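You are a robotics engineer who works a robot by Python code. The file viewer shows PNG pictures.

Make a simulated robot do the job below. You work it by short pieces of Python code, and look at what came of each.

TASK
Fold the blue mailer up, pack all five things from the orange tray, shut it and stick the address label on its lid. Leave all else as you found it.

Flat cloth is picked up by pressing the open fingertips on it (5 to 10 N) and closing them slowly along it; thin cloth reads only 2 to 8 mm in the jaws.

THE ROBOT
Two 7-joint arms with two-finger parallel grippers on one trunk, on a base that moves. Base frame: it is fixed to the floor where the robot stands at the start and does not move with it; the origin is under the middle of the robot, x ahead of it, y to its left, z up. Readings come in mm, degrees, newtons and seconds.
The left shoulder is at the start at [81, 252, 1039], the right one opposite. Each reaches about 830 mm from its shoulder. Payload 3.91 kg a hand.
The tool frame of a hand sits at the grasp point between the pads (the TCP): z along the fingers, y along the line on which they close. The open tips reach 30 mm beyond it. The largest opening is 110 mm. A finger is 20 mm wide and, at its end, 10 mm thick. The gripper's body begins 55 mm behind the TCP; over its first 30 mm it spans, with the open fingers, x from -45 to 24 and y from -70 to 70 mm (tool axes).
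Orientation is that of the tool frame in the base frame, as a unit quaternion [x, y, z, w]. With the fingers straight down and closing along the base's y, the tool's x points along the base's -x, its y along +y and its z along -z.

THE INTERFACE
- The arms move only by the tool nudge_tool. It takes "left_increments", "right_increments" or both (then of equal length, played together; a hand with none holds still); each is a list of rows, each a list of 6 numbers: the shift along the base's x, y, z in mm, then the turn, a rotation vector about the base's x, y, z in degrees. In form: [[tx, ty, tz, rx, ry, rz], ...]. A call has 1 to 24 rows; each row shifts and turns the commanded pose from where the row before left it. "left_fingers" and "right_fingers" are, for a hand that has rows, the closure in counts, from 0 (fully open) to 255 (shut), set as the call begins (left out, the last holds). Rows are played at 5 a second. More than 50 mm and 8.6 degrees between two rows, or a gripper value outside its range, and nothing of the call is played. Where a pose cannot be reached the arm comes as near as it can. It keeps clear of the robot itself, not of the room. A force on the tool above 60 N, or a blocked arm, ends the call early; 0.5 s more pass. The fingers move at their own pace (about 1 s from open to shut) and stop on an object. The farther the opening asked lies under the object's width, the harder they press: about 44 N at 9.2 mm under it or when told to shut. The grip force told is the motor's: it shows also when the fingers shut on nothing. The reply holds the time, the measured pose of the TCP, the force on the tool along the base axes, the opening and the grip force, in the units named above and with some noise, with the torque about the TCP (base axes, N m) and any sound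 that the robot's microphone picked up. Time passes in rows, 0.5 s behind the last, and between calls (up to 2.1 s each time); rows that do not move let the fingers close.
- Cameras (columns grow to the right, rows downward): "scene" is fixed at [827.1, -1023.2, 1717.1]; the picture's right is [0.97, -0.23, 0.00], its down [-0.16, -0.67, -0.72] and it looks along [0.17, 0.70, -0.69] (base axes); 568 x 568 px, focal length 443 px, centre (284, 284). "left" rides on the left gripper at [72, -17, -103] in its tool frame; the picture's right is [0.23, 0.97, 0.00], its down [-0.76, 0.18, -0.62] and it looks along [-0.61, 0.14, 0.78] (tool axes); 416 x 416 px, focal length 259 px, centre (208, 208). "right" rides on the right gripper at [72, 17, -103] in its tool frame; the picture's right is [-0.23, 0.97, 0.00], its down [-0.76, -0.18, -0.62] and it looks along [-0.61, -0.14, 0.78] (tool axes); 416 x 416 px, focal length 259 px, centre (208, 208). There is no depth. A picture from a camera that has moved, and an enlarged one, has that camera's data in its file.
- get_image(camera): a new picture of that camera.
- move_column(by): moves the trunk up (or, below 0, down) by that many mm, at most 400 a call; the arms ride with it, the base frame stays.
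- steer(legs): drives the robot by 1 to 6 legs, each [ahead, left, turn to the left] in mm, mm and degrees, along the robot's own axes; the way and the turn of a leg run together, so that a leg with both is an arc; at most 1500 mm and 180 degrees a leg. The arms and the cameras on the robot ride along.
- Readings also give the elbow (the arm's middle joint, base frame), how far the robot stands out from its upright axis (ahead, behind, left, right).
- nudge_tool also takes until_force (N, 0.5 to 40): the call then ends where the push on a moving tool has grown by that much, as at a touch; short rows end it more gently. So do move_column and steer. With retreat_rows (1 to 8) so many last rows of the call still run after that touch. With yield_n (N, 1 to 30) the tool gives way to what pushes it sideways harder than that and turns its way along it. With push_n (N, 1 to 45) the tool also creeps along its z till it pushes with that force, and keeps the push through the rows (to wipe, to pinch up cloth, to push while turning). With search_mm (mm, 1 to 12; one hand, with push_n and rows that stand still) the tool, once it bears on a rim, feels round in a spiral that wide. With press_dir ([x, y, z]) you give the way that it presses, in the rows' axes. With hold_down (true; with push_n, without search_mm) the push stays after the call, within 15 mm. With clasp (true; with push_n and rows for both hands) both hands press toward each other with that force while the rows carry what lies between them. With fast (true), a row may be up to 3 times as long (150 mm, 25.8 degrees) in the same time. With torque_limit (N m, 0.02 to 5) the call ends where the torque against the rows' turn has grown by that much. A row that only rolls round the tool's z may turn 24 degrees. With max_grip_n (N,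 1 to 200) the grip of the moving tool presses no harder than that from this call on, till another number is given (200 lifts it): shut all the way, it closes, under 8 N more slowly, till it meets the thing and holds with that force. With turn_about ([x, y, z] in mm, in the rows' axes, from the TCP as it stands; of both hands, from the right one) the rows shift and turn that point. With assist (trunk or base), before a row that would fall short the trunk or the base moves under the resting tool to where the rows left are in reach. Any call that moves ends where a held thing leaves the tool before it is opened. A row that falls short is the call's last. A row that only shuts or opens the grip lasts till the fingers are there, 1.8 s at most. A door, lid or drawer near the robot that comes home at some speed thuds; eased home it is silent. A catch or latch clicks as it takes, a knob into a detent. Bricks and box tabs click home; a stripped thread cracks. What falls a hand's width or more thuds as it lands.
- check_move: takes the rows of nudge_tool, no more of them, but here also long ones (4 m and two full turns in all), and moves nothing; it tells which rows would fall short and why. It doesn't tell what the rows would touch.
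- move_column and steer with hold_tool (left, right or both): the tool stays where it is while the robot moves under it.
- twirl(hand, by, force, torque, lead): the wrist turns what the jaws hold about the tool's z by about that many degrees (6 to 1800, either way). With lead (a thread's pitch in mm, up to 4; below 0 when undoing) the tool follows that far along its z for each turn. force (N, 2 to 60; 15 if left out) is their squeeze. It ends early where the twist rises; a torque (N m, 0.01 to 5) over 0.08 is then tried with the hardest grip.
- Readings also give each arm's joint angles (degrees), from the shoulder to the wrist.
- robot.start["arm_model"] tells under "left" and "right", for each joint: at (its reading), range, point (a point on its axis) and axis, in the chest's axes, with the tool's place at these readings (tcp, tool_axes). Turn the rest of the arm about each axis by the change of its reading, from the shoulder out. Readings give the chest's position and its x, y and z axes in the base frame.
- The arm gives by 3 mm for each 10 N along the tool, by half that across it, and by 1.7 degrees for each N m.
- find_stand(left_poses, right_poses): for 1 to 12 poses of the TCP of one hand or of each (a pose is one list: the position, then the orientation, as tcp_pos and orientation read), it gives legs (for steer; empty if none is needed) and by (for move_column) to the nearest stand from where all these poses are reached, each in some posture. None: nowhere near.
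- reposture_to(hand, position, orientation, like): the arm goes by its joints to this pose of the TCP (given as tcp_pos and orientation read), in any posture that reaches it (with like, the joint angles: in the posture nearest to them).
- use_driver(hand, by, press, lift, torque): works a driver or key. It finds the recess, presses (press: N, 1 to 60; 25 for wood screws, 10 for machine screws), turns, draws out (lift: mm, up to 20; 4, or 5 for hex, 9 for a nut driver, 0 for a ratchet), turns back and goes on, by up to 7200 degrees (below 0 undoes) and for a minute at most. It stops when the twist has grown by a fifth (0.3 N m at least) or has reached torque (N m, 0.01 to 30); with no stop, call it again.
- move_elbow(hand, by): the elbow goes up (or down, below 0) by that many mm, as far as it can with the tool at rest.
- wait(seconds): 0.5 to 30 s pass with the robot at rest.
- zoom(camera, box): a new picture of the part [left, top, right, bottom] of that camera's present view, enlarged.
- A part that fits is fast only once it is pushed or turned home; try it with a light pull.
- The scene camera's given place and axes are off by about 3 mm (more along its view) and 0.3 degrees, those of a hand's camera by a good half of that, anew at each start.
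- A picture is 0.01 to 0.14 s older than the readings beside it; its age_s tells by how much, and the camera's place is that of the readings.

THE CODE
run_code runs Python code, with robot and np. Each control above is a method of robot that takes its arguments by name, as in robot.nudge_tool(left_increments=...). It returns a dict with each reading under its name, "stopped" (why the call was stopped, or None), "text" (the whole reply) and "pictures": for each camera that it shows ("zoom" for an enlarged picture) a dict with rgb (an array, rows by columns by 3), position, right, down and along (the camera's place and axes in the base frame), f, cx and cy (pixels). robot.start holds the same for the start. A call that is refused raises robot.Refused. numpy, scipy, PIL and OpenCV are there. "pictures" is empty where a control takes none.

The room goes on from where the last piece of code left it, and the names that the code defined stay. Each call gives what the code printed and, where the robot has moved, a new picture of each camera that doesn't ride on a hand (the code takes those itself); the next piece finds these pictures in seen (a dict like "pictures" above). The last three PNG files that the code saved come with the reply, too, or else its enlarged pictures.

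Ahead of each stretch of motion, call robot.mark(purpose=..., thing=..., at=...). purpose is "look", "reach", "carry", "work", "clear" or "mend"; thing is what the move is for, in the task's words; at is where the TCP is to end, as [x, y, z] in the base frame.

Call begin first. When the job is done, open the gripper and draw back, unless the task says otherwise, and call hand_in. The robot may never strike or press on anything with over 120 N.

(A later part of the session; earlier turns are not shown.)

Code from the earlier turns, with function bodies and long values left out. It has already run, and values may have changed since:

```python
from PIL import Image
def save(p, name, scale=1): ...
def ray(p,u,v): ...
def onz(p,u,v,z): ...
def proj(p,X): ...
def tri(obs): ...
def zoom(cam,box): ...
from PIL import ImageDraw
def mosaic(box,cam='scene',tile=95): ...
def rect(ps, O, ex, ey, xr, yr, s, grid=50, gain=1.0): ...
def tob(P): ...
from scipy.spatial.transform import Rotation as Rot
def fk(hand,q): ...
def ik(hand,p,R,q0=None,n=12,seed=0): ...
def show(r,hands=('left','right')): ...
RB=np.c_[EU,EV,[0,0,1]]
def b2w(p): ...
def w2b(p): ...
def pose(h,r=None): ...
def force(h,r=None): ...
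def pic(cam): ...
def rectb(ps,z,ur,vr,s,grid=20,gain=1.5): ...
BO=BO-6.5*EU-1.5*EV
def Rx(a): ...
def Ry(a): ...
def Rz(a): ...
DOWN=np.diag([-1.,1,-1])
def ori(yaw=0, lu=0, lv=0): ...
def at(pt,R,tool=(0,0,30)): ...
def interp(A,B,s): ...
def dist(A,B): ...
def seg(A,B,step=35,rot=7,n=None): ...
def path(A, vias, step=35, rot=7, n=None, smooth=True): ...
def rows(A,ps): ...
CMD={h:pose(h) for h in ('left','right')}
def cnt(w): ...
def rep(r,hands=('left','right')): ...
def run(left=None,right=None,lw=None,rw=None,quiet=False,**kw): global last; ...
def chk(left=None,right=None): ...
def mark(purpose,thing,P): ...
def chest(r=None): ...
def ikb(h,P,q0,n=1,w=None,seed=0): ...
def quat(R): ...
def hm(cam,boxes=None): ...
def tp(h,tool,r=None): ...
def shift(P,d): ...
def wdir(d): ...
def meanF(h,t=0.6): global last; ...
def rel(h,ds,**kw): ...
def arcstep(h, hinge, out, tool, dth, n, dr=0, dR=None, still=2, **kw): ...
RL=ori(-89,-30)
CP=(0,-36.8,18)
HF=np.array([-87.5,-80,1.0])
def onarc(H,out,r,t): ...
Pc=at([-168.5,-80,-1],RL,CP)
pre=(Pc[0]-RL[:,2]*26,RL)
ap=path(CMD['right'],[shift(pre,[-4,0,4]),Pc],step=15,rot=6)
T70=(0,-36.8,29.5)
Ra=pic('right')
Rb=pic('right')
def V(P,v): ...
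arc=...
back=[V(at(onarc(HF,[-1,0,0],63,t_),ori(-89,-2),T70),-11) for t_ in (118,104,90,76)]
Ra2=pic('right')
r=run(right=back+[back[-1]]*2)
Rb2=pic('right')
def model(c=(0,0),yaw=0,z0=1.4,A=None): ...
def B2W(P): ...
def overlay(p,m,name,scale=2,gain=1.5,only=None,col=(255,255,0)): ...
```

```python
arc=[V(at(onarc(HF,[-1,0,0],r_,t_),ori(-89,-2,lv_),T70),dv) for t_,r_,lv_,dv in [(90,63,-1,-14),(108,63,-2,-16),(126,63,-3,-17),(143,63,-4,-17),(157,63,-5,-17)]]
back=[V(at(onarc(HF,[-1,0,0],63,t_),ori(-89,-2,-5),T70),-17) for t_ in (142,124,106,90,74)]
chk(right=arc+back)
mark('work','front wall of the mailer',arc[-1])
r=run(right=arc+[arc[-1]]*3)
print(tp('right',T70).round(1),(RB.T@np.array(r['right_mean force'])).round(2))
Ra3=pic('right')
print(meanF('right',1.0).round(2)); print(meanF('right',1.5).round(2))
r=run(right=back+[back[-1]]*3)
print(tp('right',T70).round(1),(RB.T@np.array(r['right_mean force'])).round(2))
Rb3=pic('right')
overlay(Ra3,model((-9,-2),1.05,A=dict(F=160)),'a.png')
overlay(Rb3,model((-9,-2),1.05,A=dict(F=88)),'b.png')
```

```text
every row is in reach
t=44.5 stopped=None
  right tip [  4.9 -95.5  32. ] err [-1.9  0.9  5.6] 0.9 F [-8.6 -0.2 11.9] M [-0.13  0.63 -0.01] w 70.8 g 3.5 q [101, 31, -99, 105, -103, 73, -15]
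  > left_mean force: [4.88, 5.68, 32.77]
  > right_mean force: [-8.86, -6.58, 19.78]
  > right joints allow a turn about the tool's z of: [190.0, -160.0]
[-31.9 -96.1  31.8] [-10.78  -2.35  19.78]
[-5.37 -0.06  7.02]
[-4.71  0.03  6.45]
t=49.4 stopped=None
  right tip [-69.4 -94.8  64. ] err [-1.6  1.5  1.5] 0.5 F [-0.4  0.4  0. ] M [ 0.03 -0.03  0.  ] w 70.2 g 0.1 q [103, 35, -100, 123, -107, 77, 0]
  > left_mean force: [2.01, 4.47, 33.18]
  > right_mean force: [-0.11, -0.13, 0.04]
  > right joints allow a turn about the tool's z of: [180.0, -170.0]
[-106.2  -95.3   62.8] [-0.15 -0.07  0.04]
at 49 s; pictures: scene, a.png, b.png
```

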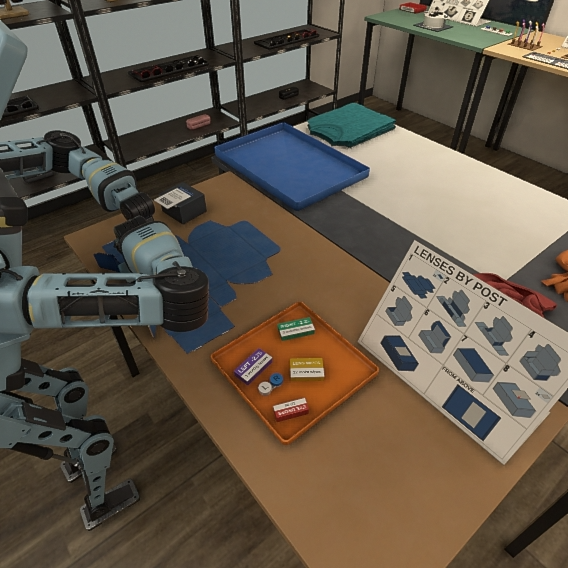

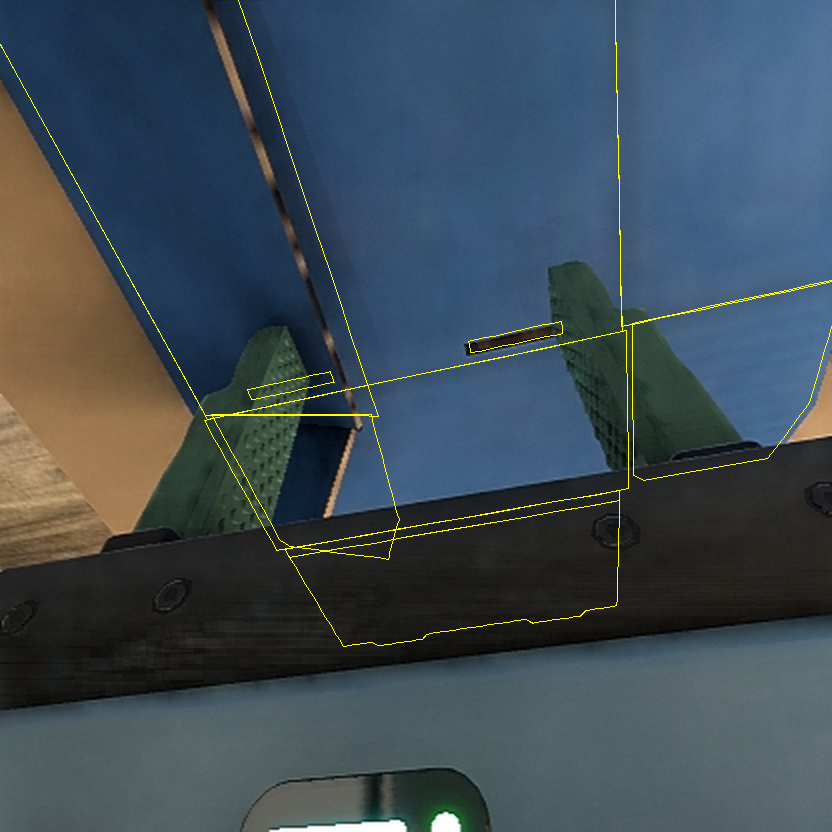

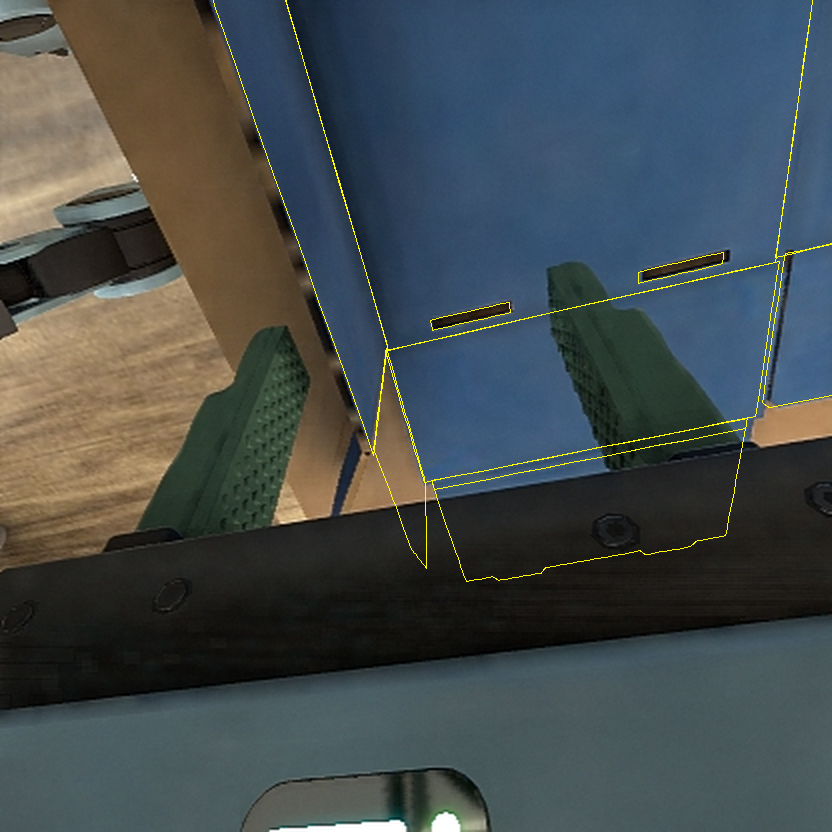

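```python
Zs=zoom('scene',[80,215,250,385]); overlay(Zs,model((-9,-2),1.05,A=dict(F=85)),'a.png',1.6)
overlay(pic('left'),model((-9,-2),1.05,A=dict(F=85)),'b.png')
overlay(zoom('right',[110,170,230,290]),model((-9,-2),1.05,A=dict(F=85,eFR=-35)),'c.png')
```

```text
at 49 s; pictures: a.png, b.png, c.png
```

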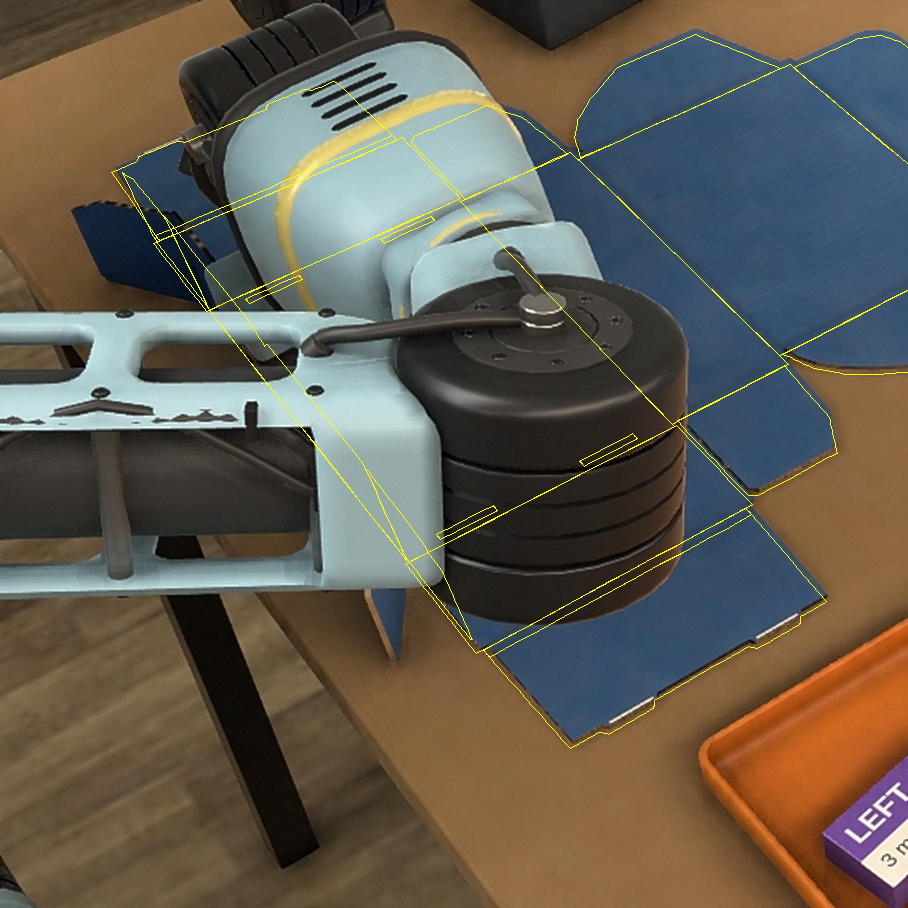

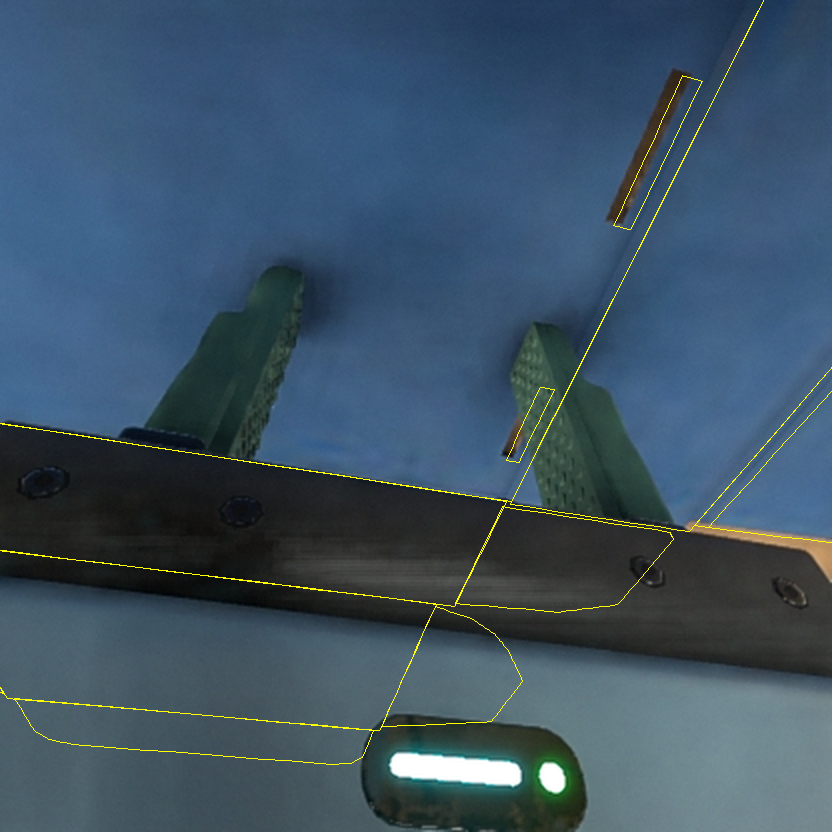

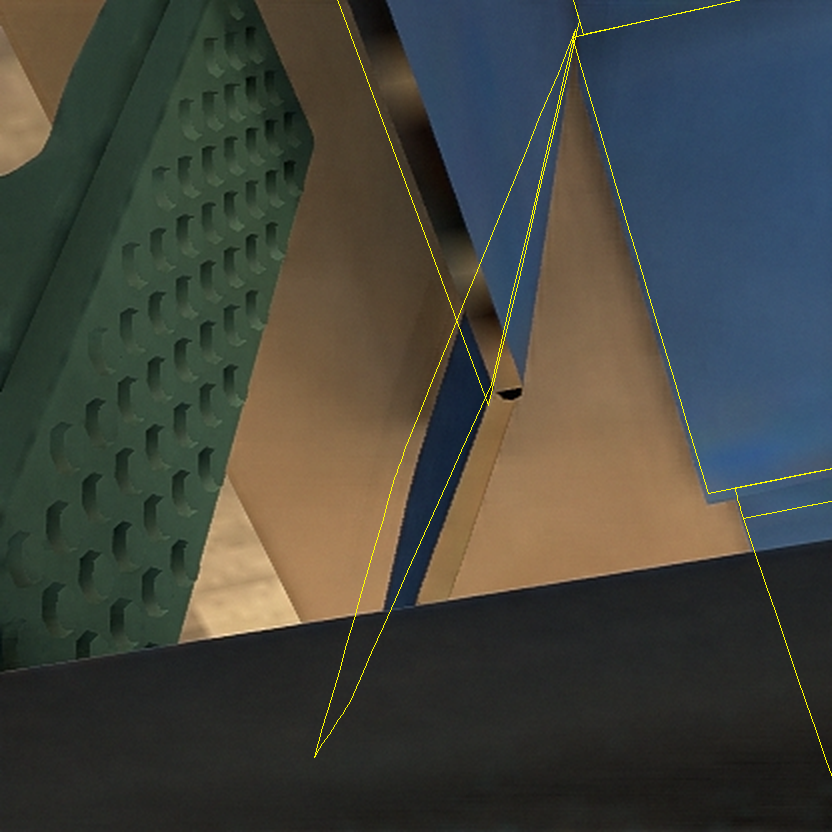

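```python
RW=ori(1,0,-2.8); PADR=(0,-56.8,29.5)
Pw=at([255-80,-186,40],RW,PADR)
up=shift(CMD['right'],[2,-6,45])
pr=path(CMD['right'],[up,(np.array([60,-128,135.]),ori(-35,0,-3)),Pw],step=32,rot=8)
chk(right=pr); print(len(pr))
mark('reach','lid and back wall of the mailer',shift(Pw,[80,0,0]))
r=run(right=pr,rw=110)
r=robot.steer(legs=[[80,0,0]],hold_tool='left'); last=r
CMD['right']=shift(CMD['right'],[80,0,0]); rep(r); print(r['robot x, y, heading'])
RM6=hm('right')
rectb(RM6,2.8,[150,400],[-240,-20],4,grid=10,gain=2).save('a.png')
```

```text
every row is in reach
13
t=52.4 stopped=None
  right tip [ 174.7 -128.1   45. ] err [0.8 0.9 2.8] 0.4 F [ 0.6 -0.1  0. ] M [-0.    0.02  0.04] w 109.8 g 0.0 q [103, 16, -96, 58, -90, 77, -140]
  > right joints allow a turn about the tool's z of: [310.0, -30.0]
t=54.7 stopped=None
  left tip [-0.5 70.7  3.4] err [-0.4 -0.2  0. ] 0.2 F [ 6.4  3.6 32.4] M [ 0.13 -0.    0.1 ] w 63.5 g 0.0 q [96, 26, -102, 115, 68, -79, 93]
  right tip [ 254.  -129.4   44.5] err [-0.  -0.3  2.3] 0.2 F [-0.9  0.1  0.8] M [-0.02  0.04 -0.01] w 109.8 g 0.1 q [103, 16, -96, 58, -91, 76, -140]
[368.4, -146.4, 24.3]
at 55 s; pictures: scene, a.png
```

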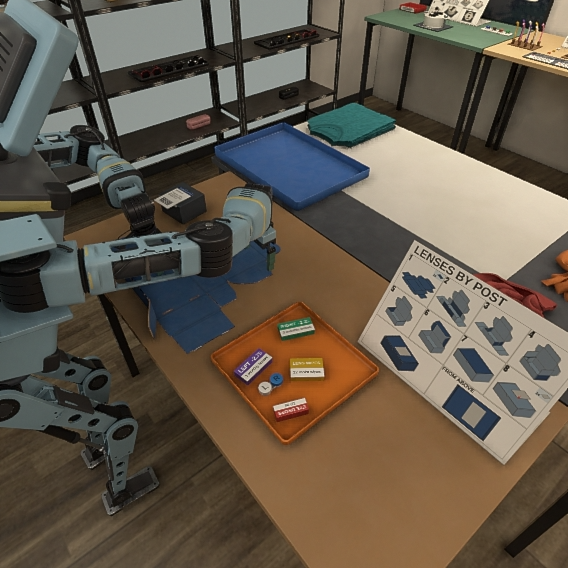

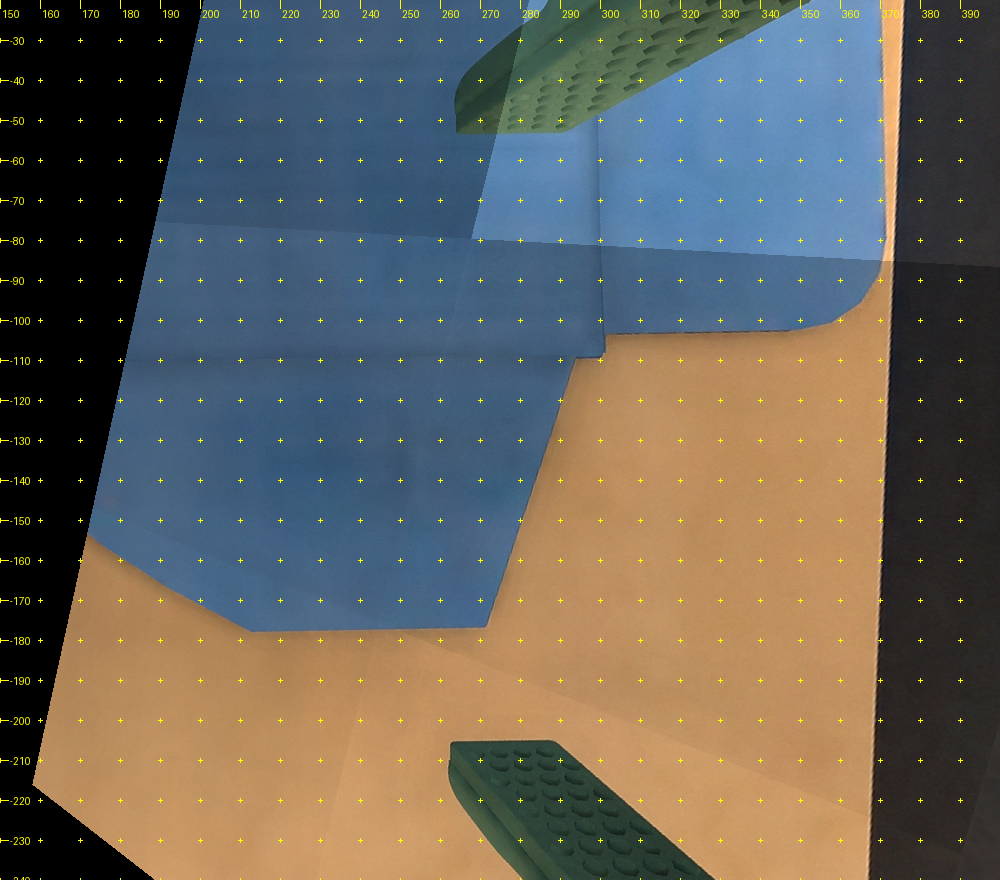

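```python
YAWB=1.1; CB=np.array([-9,-2.,0]); 
def LB(P): return (CB+Rz(YAWB)@P[0],Rz(YAWB)@P[1])      # blank-local pose -> work frame
def wingfork(th,phi,depth=22,r=168,lidang=0):
    # pose of the closed-ish fork on the right wing; th back wall angle, phi wing angle
    e=np.array([0,-np.cos(np.radians(phi)),np.sin(np.radians(phi))])
    tip=np.array([r,-113,0])+e*(67.5-depth); R=ori(0,0,-(90-phi))
    Rb=Ry(-th); return LB(at(np.array([79.5,0,1.4])+Rb@tip,Rb@R))
P1=at([250,-181,-0.3],RW,PADR)
seq=[P1,at([250,-135,60],ori(1,0,-25),PADR),wingfork(0,42,-5),wingfork(0,42)]+[wingfork(t_,p_) for t_,p_ in [(15,38),(30,30),(50,22),(70,15),(90,10),(110,8),(125,5),(136,5)]]
chk(right=seq)
q=last['right_joint angles']
for P in seq:
    o=ikb('right',P,q)[0]; q=o[0]; print(q.round(),round(o[1],1),o[2].round(),o[3].round())
```

```text
right hand would fall short: row 6, 7, 8, 9, 10, 11, 12 (row 6: joint 7 at its end (1 is at the shoulder); short by 36.0 mm and 16.0 degrees; another posture of the arm reaches the last pose; with assist the robot looks for a place from which the rows are in reach)
[  98.   14.  -95.   54.  -94.   74. -140.] 0.0 [   6. -308.  302.] [ 249. -135.  222.]
[  98.   22.  -82.   63.  -83.   71. -145.] 0.0 [  -3. -352.  309.] [ 249. -176.  283.]
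[  78.   29.  -53.   56.  -77.   76. -171.] 0.0 [ -55. -396.  227.] [ 245. -328.  197.]
[  77.   27.  -53.   55.  -78.   74. -171.] 0.0 [ -52. -382.  219.] [ 244. -307.  179.]
[  63.   30.  -34.   75.  -90.   72. -172.] 1.2 [ -99. -405.  176.] [ 196. -320.  204.]
[  54.   36.  -29.   92.  -90.   62. -172.] 27.6 [-142. -436.  162.] [ 140. -326.  220.]
[  57.   54.  -47.  112.  -90.   32. -172.] 63.1 [-175. -510.  220.] [  63. -315.  234.]
[ 109.   60. -122.  102. -153.  -41. -119.] 0.0 [-128. -530.  357.] [  70. -370.  183.]
[ 101.   66. -115.  108. -159.  -45. -139.] 0.0 [-161. -547.  339.] [  32. -376.  169.]
[  88.   71. -107.  114. -164.  -46. -161.] 0.0 [-195. -559.  320.] [ -15. -378.  147.]
[  96.   71. -119.  114. -164.  -49. -172.] 27.8 [-188. -558.  331.] [ -26. -381.  138.]
[  99.   70. -124.  114. -164.  -50. -172.] 76.4 [-182. -557.  336.] [ -28. -380.  135.]
at 55 s; pictures: scene
```

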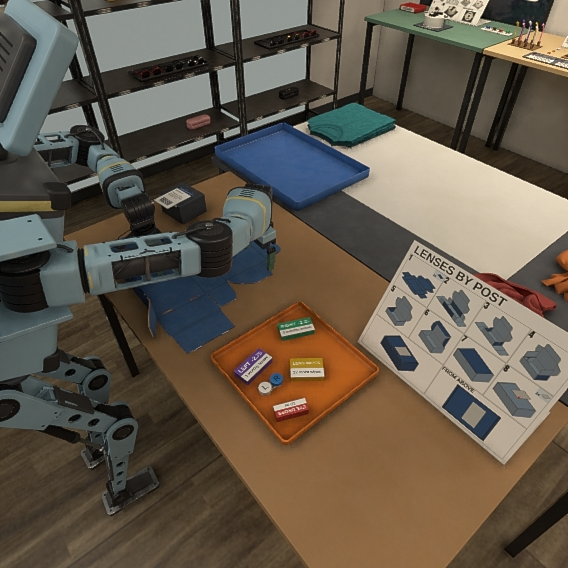

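```python
def wingfork(th,phi,depth=22,r=168):
    e=np.array([0,-np.cos(np.radians(phi)),np.sin(np.radians(phi))])
    tip=np.array([r,-113,0])+e*(67.5-depth); R=ori(180,0,-(90-phi))
    Rb=Ry(-th); return LB(at(np.array([79.5,0,1.4])+Rb@tip,Rb@R))
PADP=(0,56.8,29.5); RW=Rz(YAWB)@ori(180,0,-2.8)
P1=at([248,-181,-0.3],RW,PADP)
mid=(CMD['right'][0],ori(-89,0,-2.8))
seq=[mid,shift(P1,[0,0,30]),P1,at([250,-135,60],ori(181,0,-25),PADP),wingfork(0,42,-5),wingfork(0,42)]+[wingfork(t_,p_) for t_,p_ in [(15,38),(30,30),(50,22),(70,15),(90,10),(110,8),(125,5),(136,5)]]
chk(right=seq)
q=last['right_joint angles']
for P in seq:
    o=ikb('right',P,q)[0]; q=o[0]; print(q.round(),round(o[1],1),o[2].round(),o[3].round())
```

```text
every row is in reach
[102.  16. -95.  57. -92.  77. -50.] 0.0 [   9. -317.  325.] [ 254. -140.  262.]
[101.  16. -95.  59. -93.  76.  42.] 0.0 [   8. -318.  319.] [ 247. -135.  252.]
[ 98.  15. -94.  55. -95.  74.  40.] 0.0 [   5. -310.  300.] [ 247. -135.  222.]
[ 99.  23. -85.  63. -80.  69.  35.] 0.0 [  -2. -353.  316.] [ 249. -176.  283.]
[ 87.  33. -75.  56. -59.  67.   6.] 0.0 [ -44. -412.  265.] [ 245. -328.  197.]
[ 85.  31. -75.  55. -60.  66.   5.] 0.0 [ -41. -398.  254.] [ 244. -307.  179.]
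[ 79.  41. -67.  75. -65.  54.   3.] 0.0 [ -80. -450.  247.] [ 197. -320.  203.]
[ 71.  47. -59.  85. -59.  47. -13.] 0.0 [-118. -479.  233.] [ 156. -342.  200.]
[ 60.  52. -50.  96. -47.  42. -40.] 0.0 [-163. -503.  220.] [ 109. -359.  194.]
[ 47.  54. -38. 102. -41.  45. -66.] 0.0 [-204. -510.  200.] [  70. -370.  183.]
[ 31.  49. -21. 108. -44.  54. -84.] 0.0 [-252. -498.  164.] [  32. -376.  169.]
[  16.   42.   -8.  114.  -50.   62. -103.] 0.0 [-308. -473.  131.] [ -14. -378.  147.]
[  10.   38.   -4.  114.  -53.   70. -119.] 0.0 [-337. -455.  117.] [ -38. -380.  126.]
[   6.   33.   -0.  114.  -56.   75. -133.] 0.0 [-363. -432.  105.] [ -59. -381.  101.]
at 55 s; pictures: scene
```

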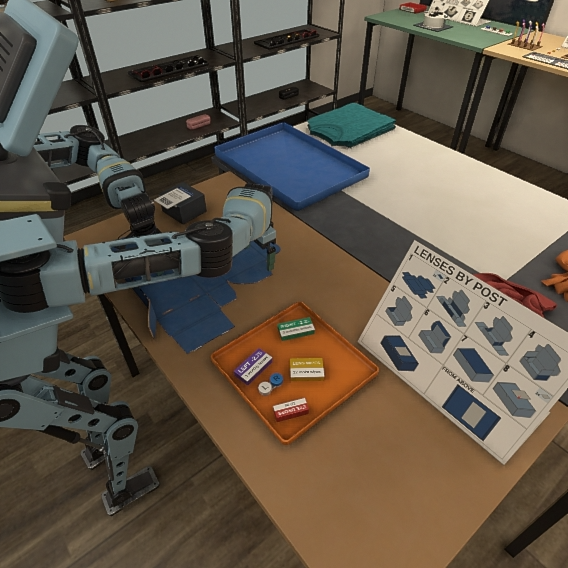

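```python
def roll(P,deg,n): return [(P[0],P[1]@Rz(deg*(i+1)/n)) for i in range(n)]
mark('reach','lid and back wall of the mailer',P1)
ps=roll(CMD['right'],180,8)
ps+=seg(ps[-1],shift(P1,[0,0,4]),n=3)
r=run(right=ps)
print(tp('right',PADP).round(1))
r=rel('right',[[0,0,-1]]*10,until_force=2.5)
print(tp('right',PADP).round(1))
r=rel('right',[[0,0.6,0.1]]*2+[[0,0.6,0]]*12,until_force=3.0)
print(tp('right',PADP).round(1))
save(pic('right'),'r.png',2)
```

```text
t=57.3 stopped=None
  right tip [ 247.  -123.7    8.5] err [0.1 0.6 2.6] 0.5 F [ 0.3  0.4 -0.7] M [-0.    0.01  0.  ] w 109.8 g 0.0 q [99, 15, -96, 56, -93, 74, 41]
  > right joints allow a turn about the tool's z of: [130.0, -210.0]
[ 247.6 -180.5    6.5]
t=59.3 stopped=stopped in row 7 (right hand): the force on the tool changed by as much as was asked; the commanded pose now lies on the row's line, as far along as the tool got
  right tip [ 246.6 -125.2    3.5] err [-0.4 -0.8  7.6] 0.6 F [ 0.3 -0.3 -0.3] M [-0.01  0.    0.01] w 109.8 g 0.0 q [99, 15, -96, 56, -93, 73, 41]
  > right joints allow a turn about the tool's z of: [130.0, -210.0]
  > stopped in row 7 (right hand): the force on the tool changed by as much as was asked; the commanded pose now lies on the row's line, as far along as the tool got
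[ 247.2 -181.9    1.5]
t=61.9 stopped=stopped in row 10 (right hand): the force on the tool changed by as much as was asked; the commanded pose now lies on the row's line, as far along as the tool got
  right tip [ 246.1 -121.1    2.2] err [-0.4 -4.3 -1.5] 0.2 F [ 1.2 -0.7 -0.2] M [-0.09  0.01  0.06] w 109.8 g 0.0 q [99, 14, -96, 56, -94, 73, 41]
  > right joints allow a turn about the tool's z of: [130.0, -210.0]
  > stopped in row 10 (right hand): the force on the tool changed by as much as was asked; the commanded pose now lies on the row's line, as far along as the tool got
[ 246.9 -177.8    0.3]
at 62 s; pictures: scene, r.png
```

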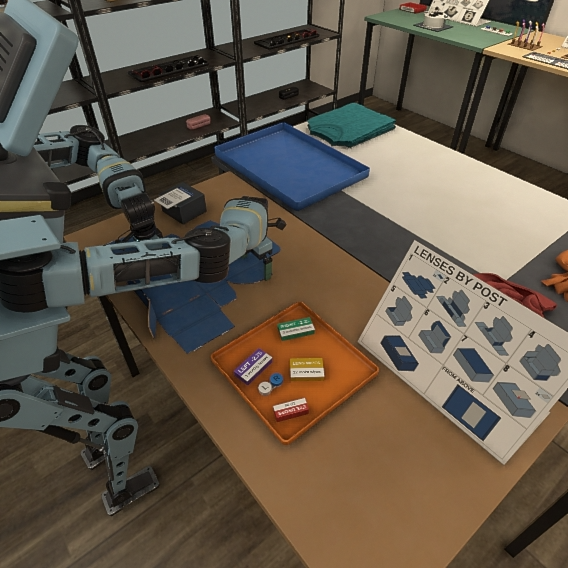

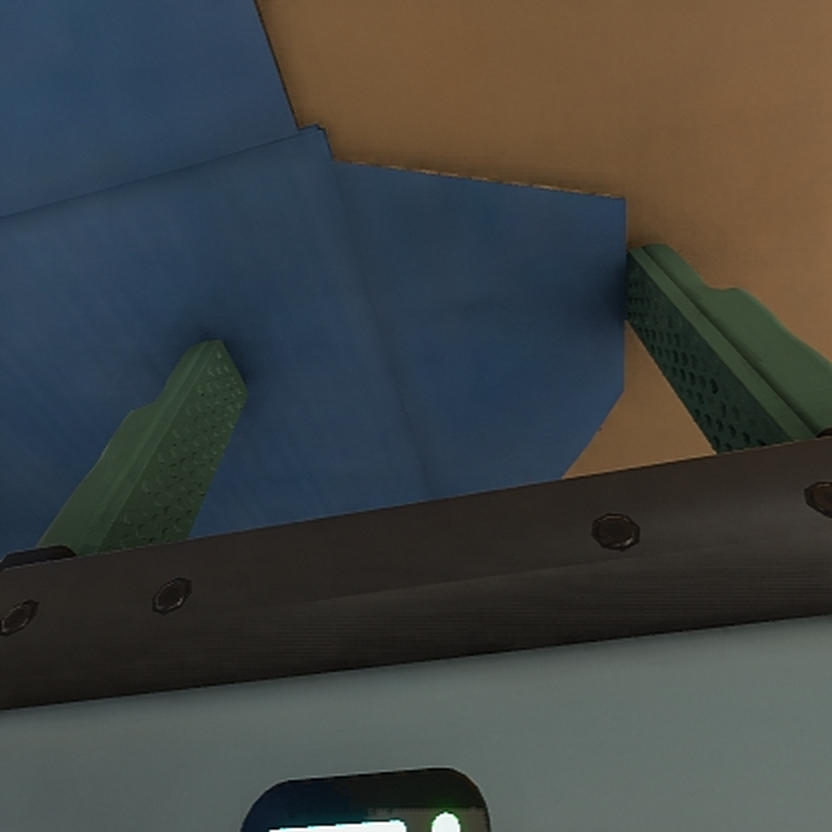

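```python
HW=np.array([248,-109.5,1.4])
mark('work','lid wing of the mailer',at(onarc(HW,[0,-1,0],67,75),RW,PADP))
r=rel('right',[[0,1.0,-0.7],[0,1.5,0],[0,0,0],[0,0,0]],quiet=True)
print(tp('right',PADP).round(1),(RB.T@np.array(r['right_mean force'])).round(1),force('right').round(1),force('left').round(1))
fr,ft=arcstep('right',HW,[0,-1,0],PADP,12,4,dr=-1.0)
if fr>1.5:
    fr,ft=arcstep('right',HW,[0,-1,0],PADP,18,4,dr=np.clip((fr-4.5)*0.3,-1.5,1))
save(pic('right'),'r.png',2); save(zoom('scene',[200,200,320,320]),'a.png',1.4)
```

```text
[ 2.468e+02 -1.777e+02  2.000e-01] [ 0.4 -4.2  1.3] [ 0.4 -3.4  1.1] [ 4.8  3.5 32.4]
ang 10.0 R 67.1  Frad 5.7 Ftan -1.5 [ 246.4 -175.6   13. ] [ 0.9 -5.9 -0.5] 
ang 29.4 R 64.4  Frad -0.2 Ftan 0.3 [ 248.2 -165.6   33. ] [0.  0.3 0.1]
at 65 s; pictures: scene, r.png, a.png
```

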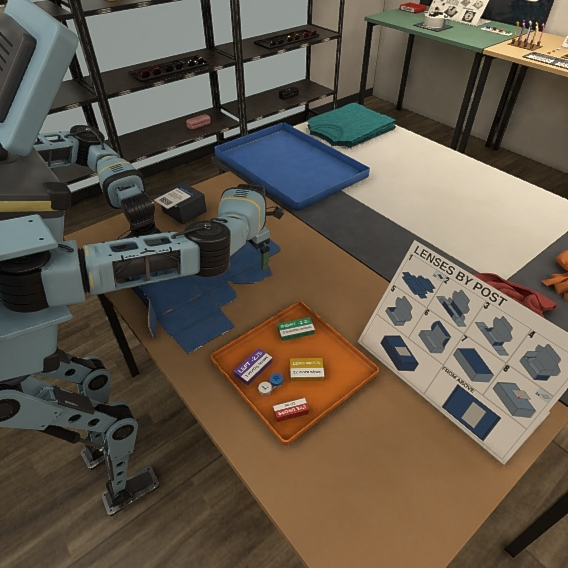

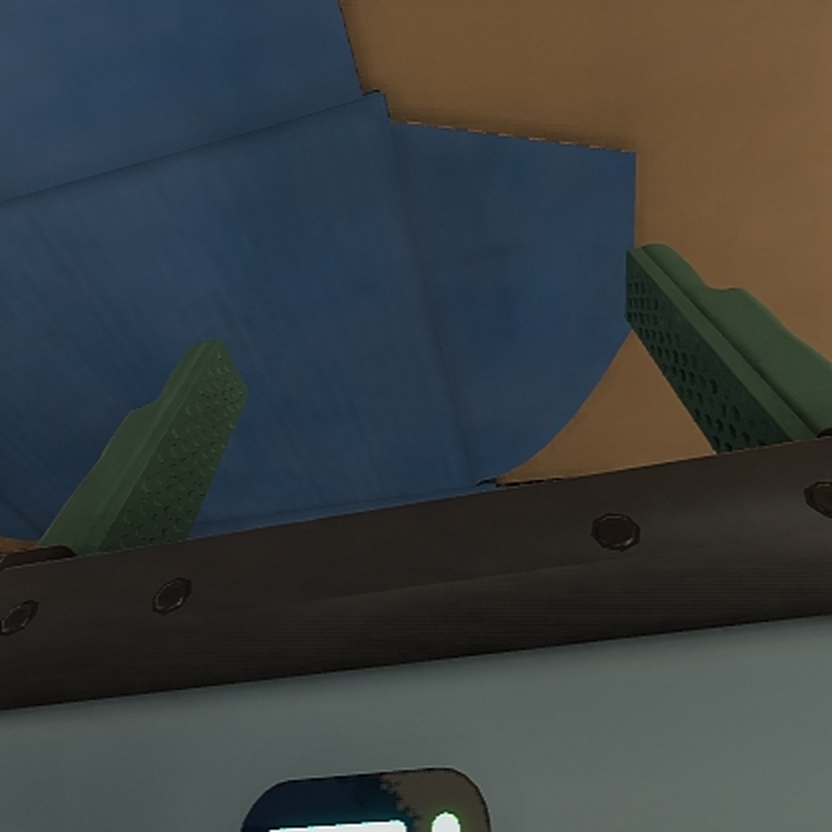

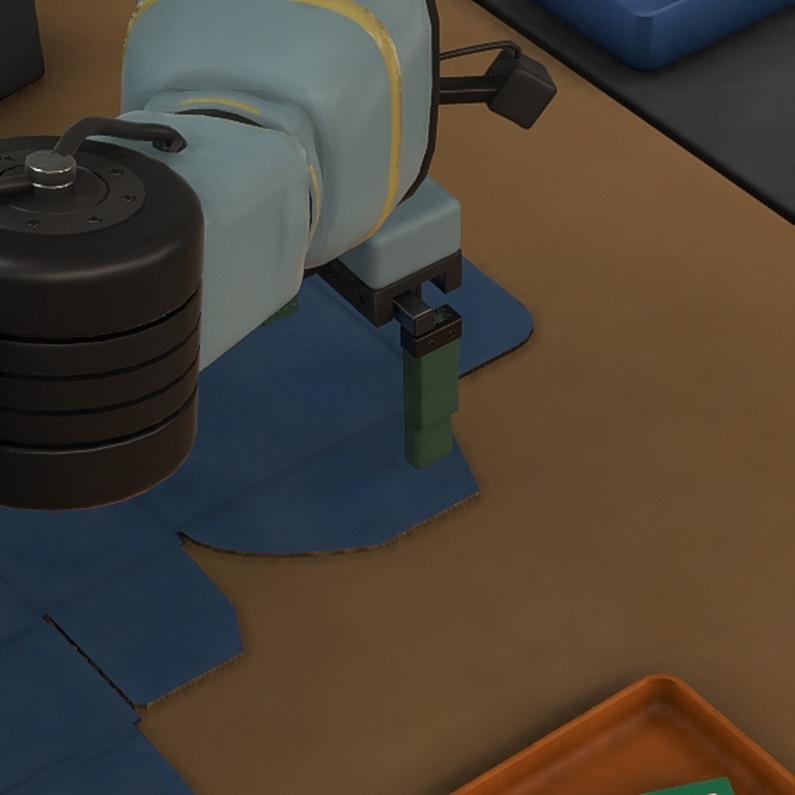

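```python
RM7=hm('right')
rectb(RM7,2.8,[130,350],[-220,-20],4.5,grid=10,gain=2).save('a.png')
print(Rot.from_matrix(pose('left')[1]@DOWN.T).as_rotvec(degrees=True), pose('left')[0], last['left_moment'])
def calib_view(p,m,name,**k): overlay(p,m,name,**k)
overlay(zoom('scene',[215,240,295,320]),model((-9,-2),1.1,A=dict(F=86)),'b.png',1.5)
```

```text
[-0.03267938 -0.69614628  0.40964878] [-1.02282558 70.61951313 33.4       ] [0.13, 0.05, 0.15]
at 65 s; pictures: a.png, b.png
```

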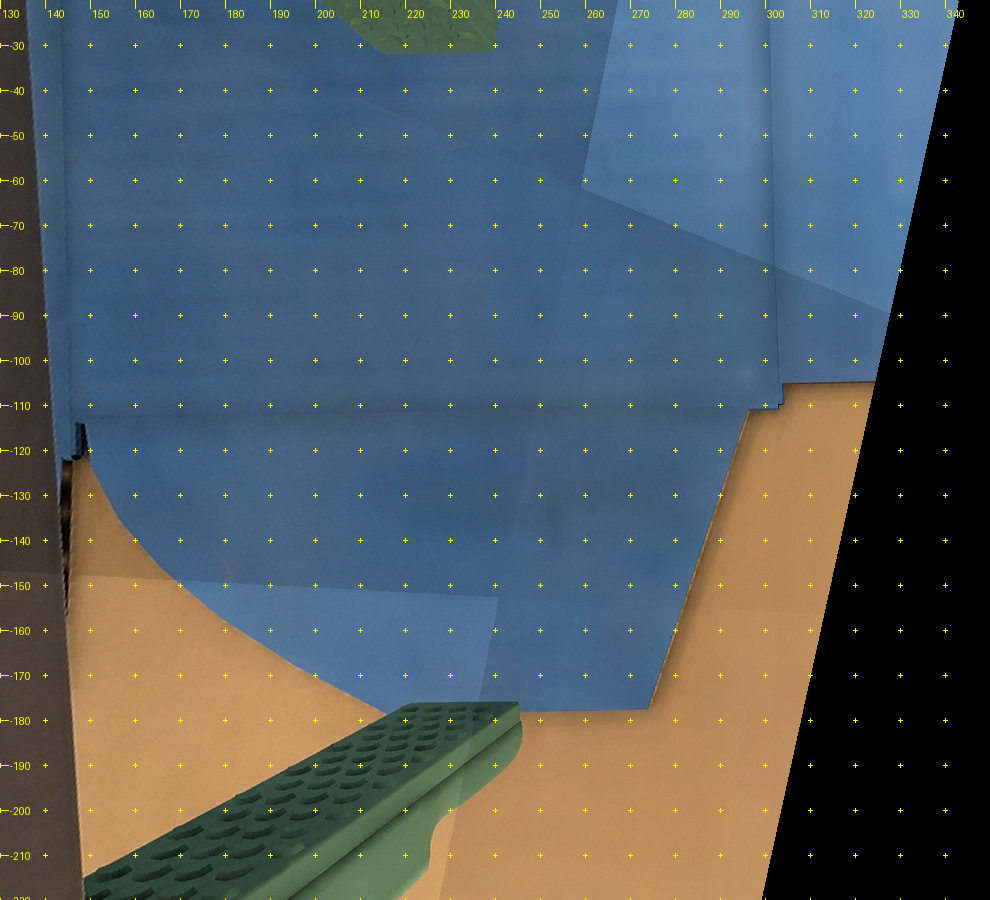

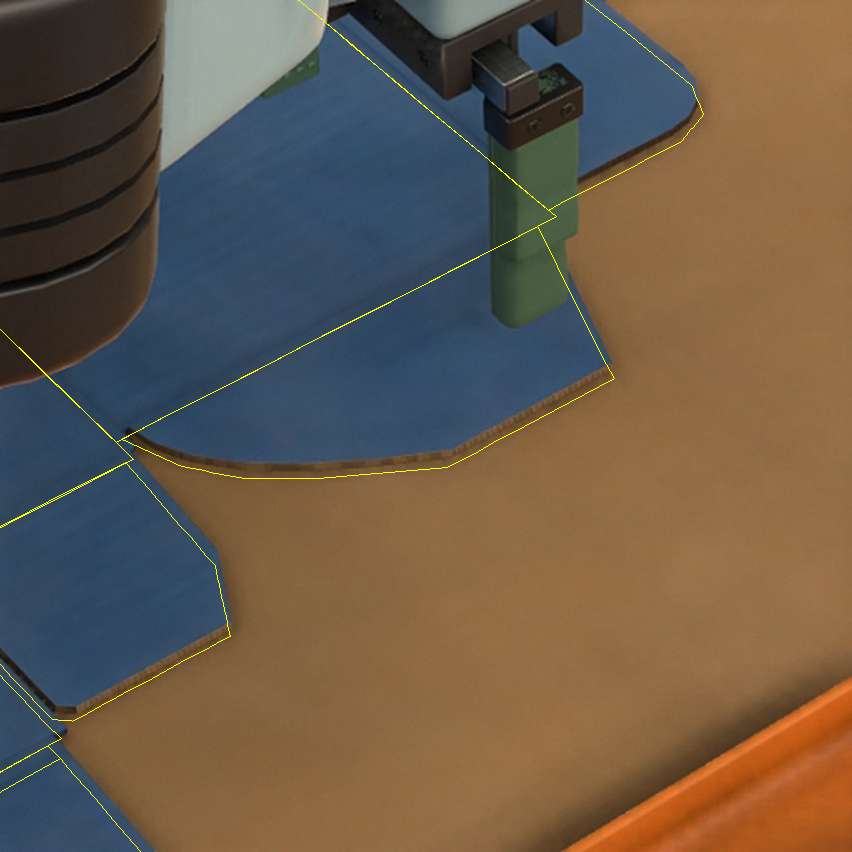

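```python
def goto_meas(h,tool,target,R=None,via=(),step=20,rot=7,**kw):
    # move so that the measured tool point lands on target (removes the standing tracking offset)
    off=(CMD[h][0]+CMD[h][1]@np.array(tool,float))-tp(h,tool)
    R=CMD[h][1] if R is None else R
    vs=[at(np.array(v,float)+off,R,tool) for v in list(via)+[target]]
    return run(**{h:path(CMD[h],vs,step=step,rot=rot)},**kw)
mark('mend','lid wing of the mailer',at([248,-180,0],RW,PADP))
r=goto_meas('right',PADP,[248,-180.2,-0.7],via=[[248,-180.5,10]],step=12,quiet=True)
p=tp('right',PADP); print(p.round(1),force('right').round(1))
```

```text
[ 249.6 -183.3    0. ] [-0.   0.2 -0.5]
at 66 s; pictures: scene
```

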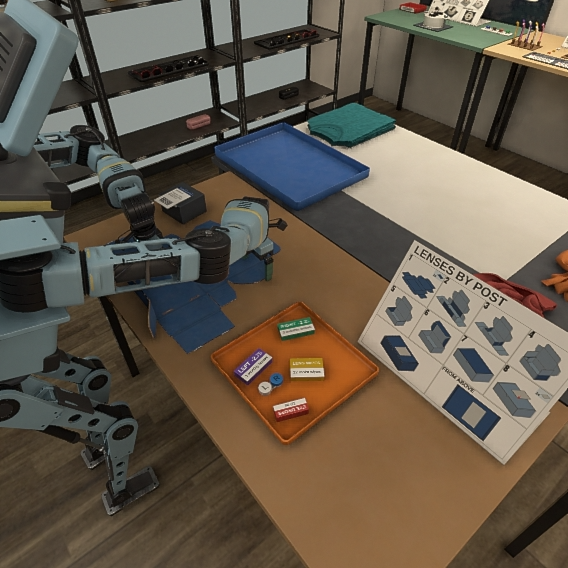

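```python
r=rel('right',[[0,1.5,-1.0],[0,1.5,-0.8],[0,0,0],[0,0,0]],quiet=True)
print(tp('right',PADP).round(1),(RB.T@np.array(r['right_mean force'])).round(1),force('right').round(1),(RB.T@np.array(r['right_moment'])).round(2))
F=RB.T@np.array(r['right_mean force']); p=tp('right',PADP)
dv=(-177.7-p[1])+2.8; dz=-(3.5-F[2])*0.3
r=rel('right',[[0,dv/2,dz],[0,dv/2,0],[0,0,0],[0,0,0]],quiet=True)
print(tp('right',PADP).round(1),(RB.T@np.array(r['right_mean force'])).round(1),force('right').round(1),(RB.T@np.array(r['right_moment'])).round(2))
save(zoom('right',[285,100,355,170]),'r.png',2); save(zoom('scene',[250,260,290,300]),'a.png',1.4)
```

```text
[ 248.9 -179.5    0.6] [ 0.5 -3.2  3.1] [-0.7 -2.2  3.4] [-0.35  0.06 -0.04]
[ 249.2 -177.     1.1] [ 0.4 -5.9  1.4] [-0.8 -6.   0.6] [-0.28 -0.03  0.04]
at 68 s; pictures: scene, r.png, a.png
```

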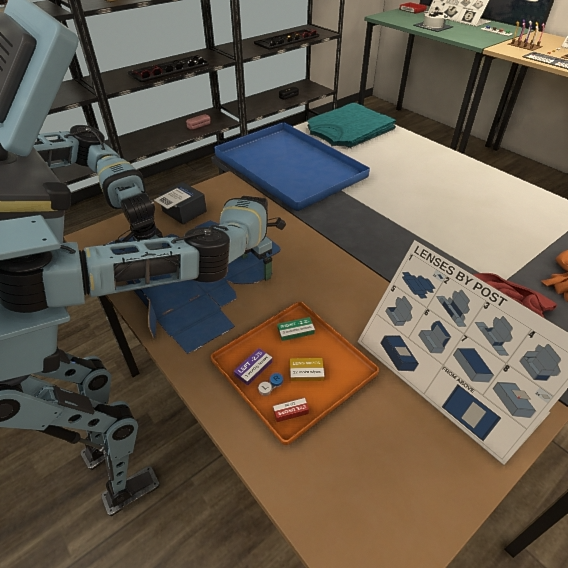

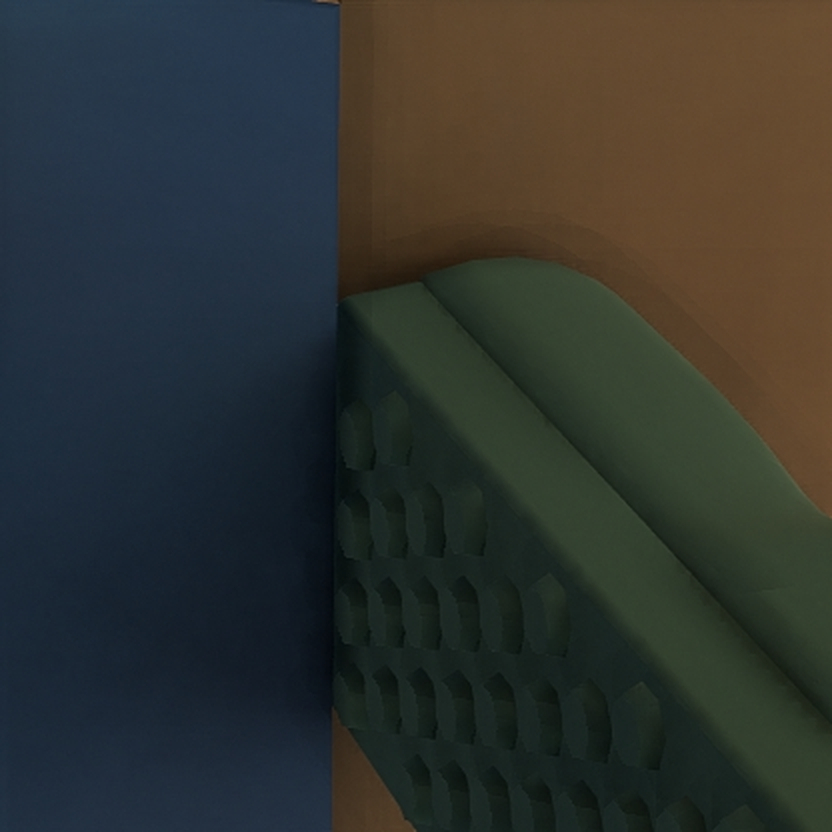

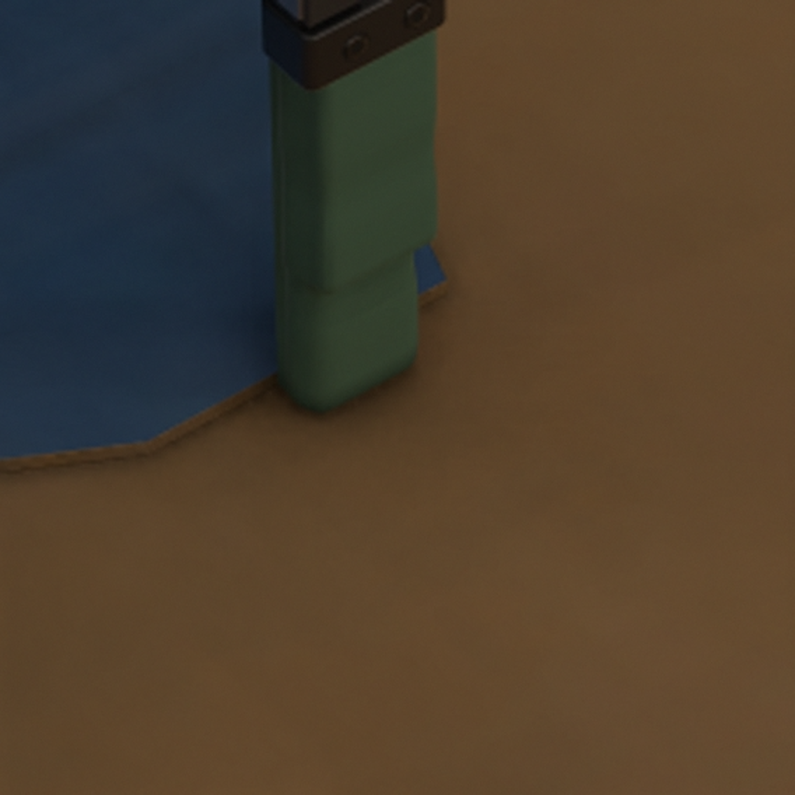

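```python
def stroke(h,hinge,out,tool,angs,drs):
    out=np.array(out,float); p=tp(h,tool); d=p-hinge; a0=np.arctan2(d[2],d@out); R=np.hypot(d[2],d@out)
    c0=CMD[h][0]+CMD[h][1]@np.array(tool,float); 
    # the standing preload is turned with the arc
    pre=(c0-p)@out; ps=[]
    for t_,dr in zip(angs,drs):
        a=a0+np.radians(t_); Rr=R+dr
        dd=out*(Rr*np.cos(a)-R*np.cos(a0))+np.array([0,0,Rr*np.sin(a)-R*np.sin(a0)])
        ps.append(at(c0+dd,CMD[h][1],tool))
    return ps
HW=np.array([248,-109.0,1.4])
ps=stroke('right',HW,[0,-1,0],PADP,[11,28,47,66],[-1.2,-1.8,-2.2,-2.2])
mark('work','lid wing of the mailer',ps[-1])
r=run(right=ps)
print(tp('right',PADP).round(1))
save(pic('right'),'r.png',2); save(zoom('scene',[215,225,305,315]),'a.png',1.4)
```

```text
t=69.6 stopped=None
  right tip [247.8 -76.2  60.6] err [ 1.8 -0.4  0.4] 0.2 F [ 0.3 -0.5  0. ] M [ 0.   -0.02 -0.01] w 109.8 g 0.0 q [104, 10, -94, 56, -92, 79, 45]
  > right joints allow a turn about the tool's z of: [120.0, -210.0]
[ 248.5 -133.    58.6]
at 70 s; pictures: scene, r.png, a.png
```

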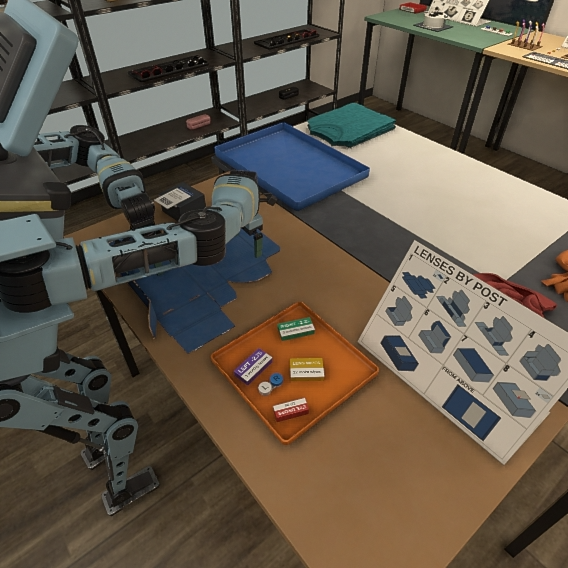

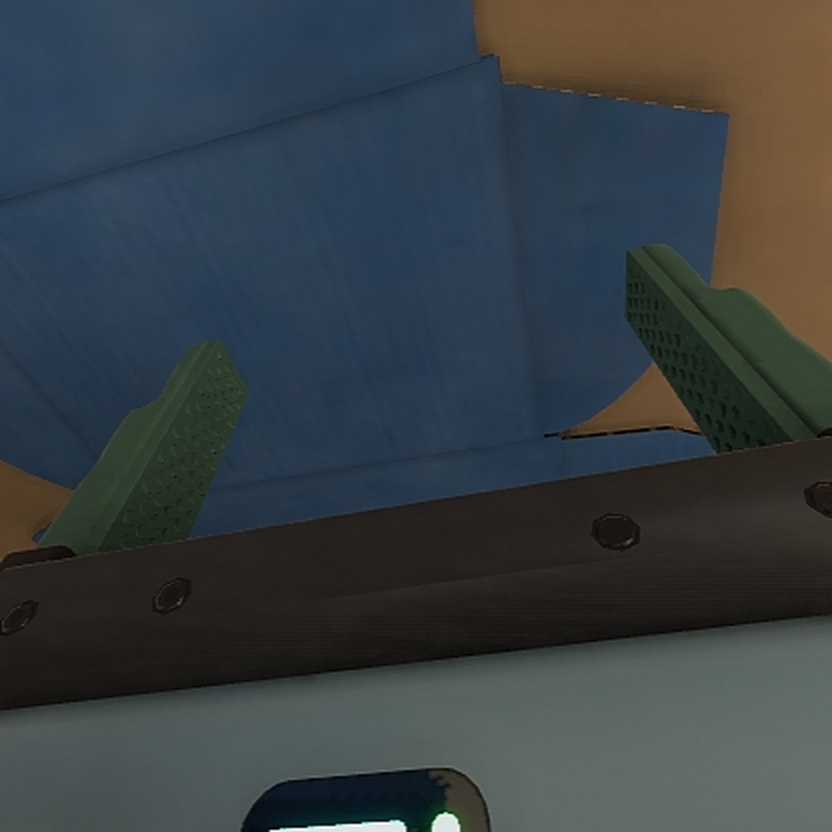

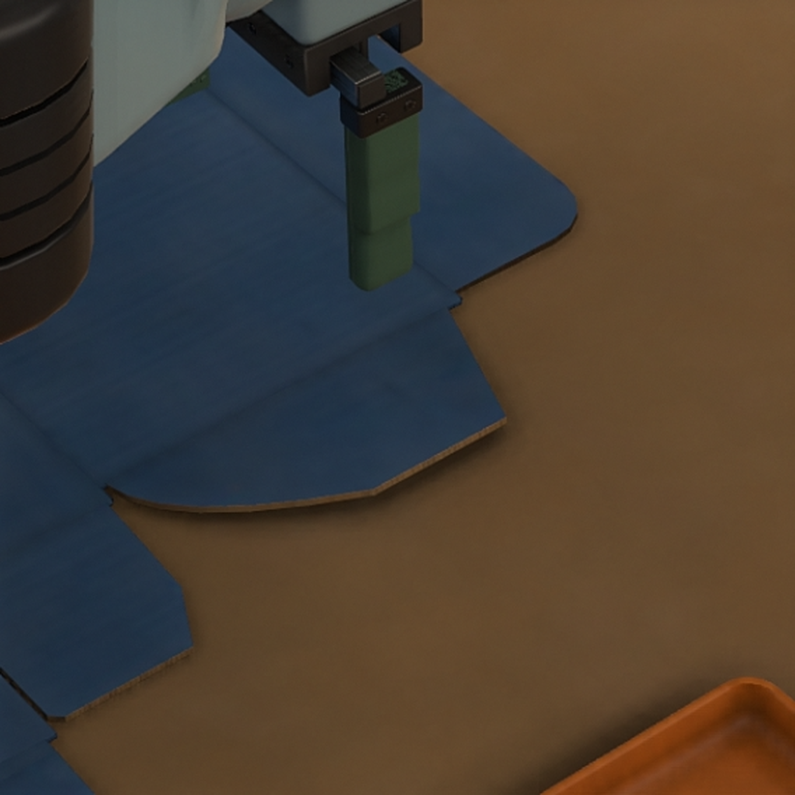

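```python
Zs=zoom('scene',[235,255,285,305]); save(Zs,'a.png',1.6)
Zh=zoom('right',[230,10,400,180]); save(Zh,'b.png',2)
RM8=hm('right'); rectb(RM8,2.8,[130,350],[-220,-20],4.5,grid=10,gain=2).save('c.png')
```

```text
at 70 s; pictures: a.png, b.png, c.png
```

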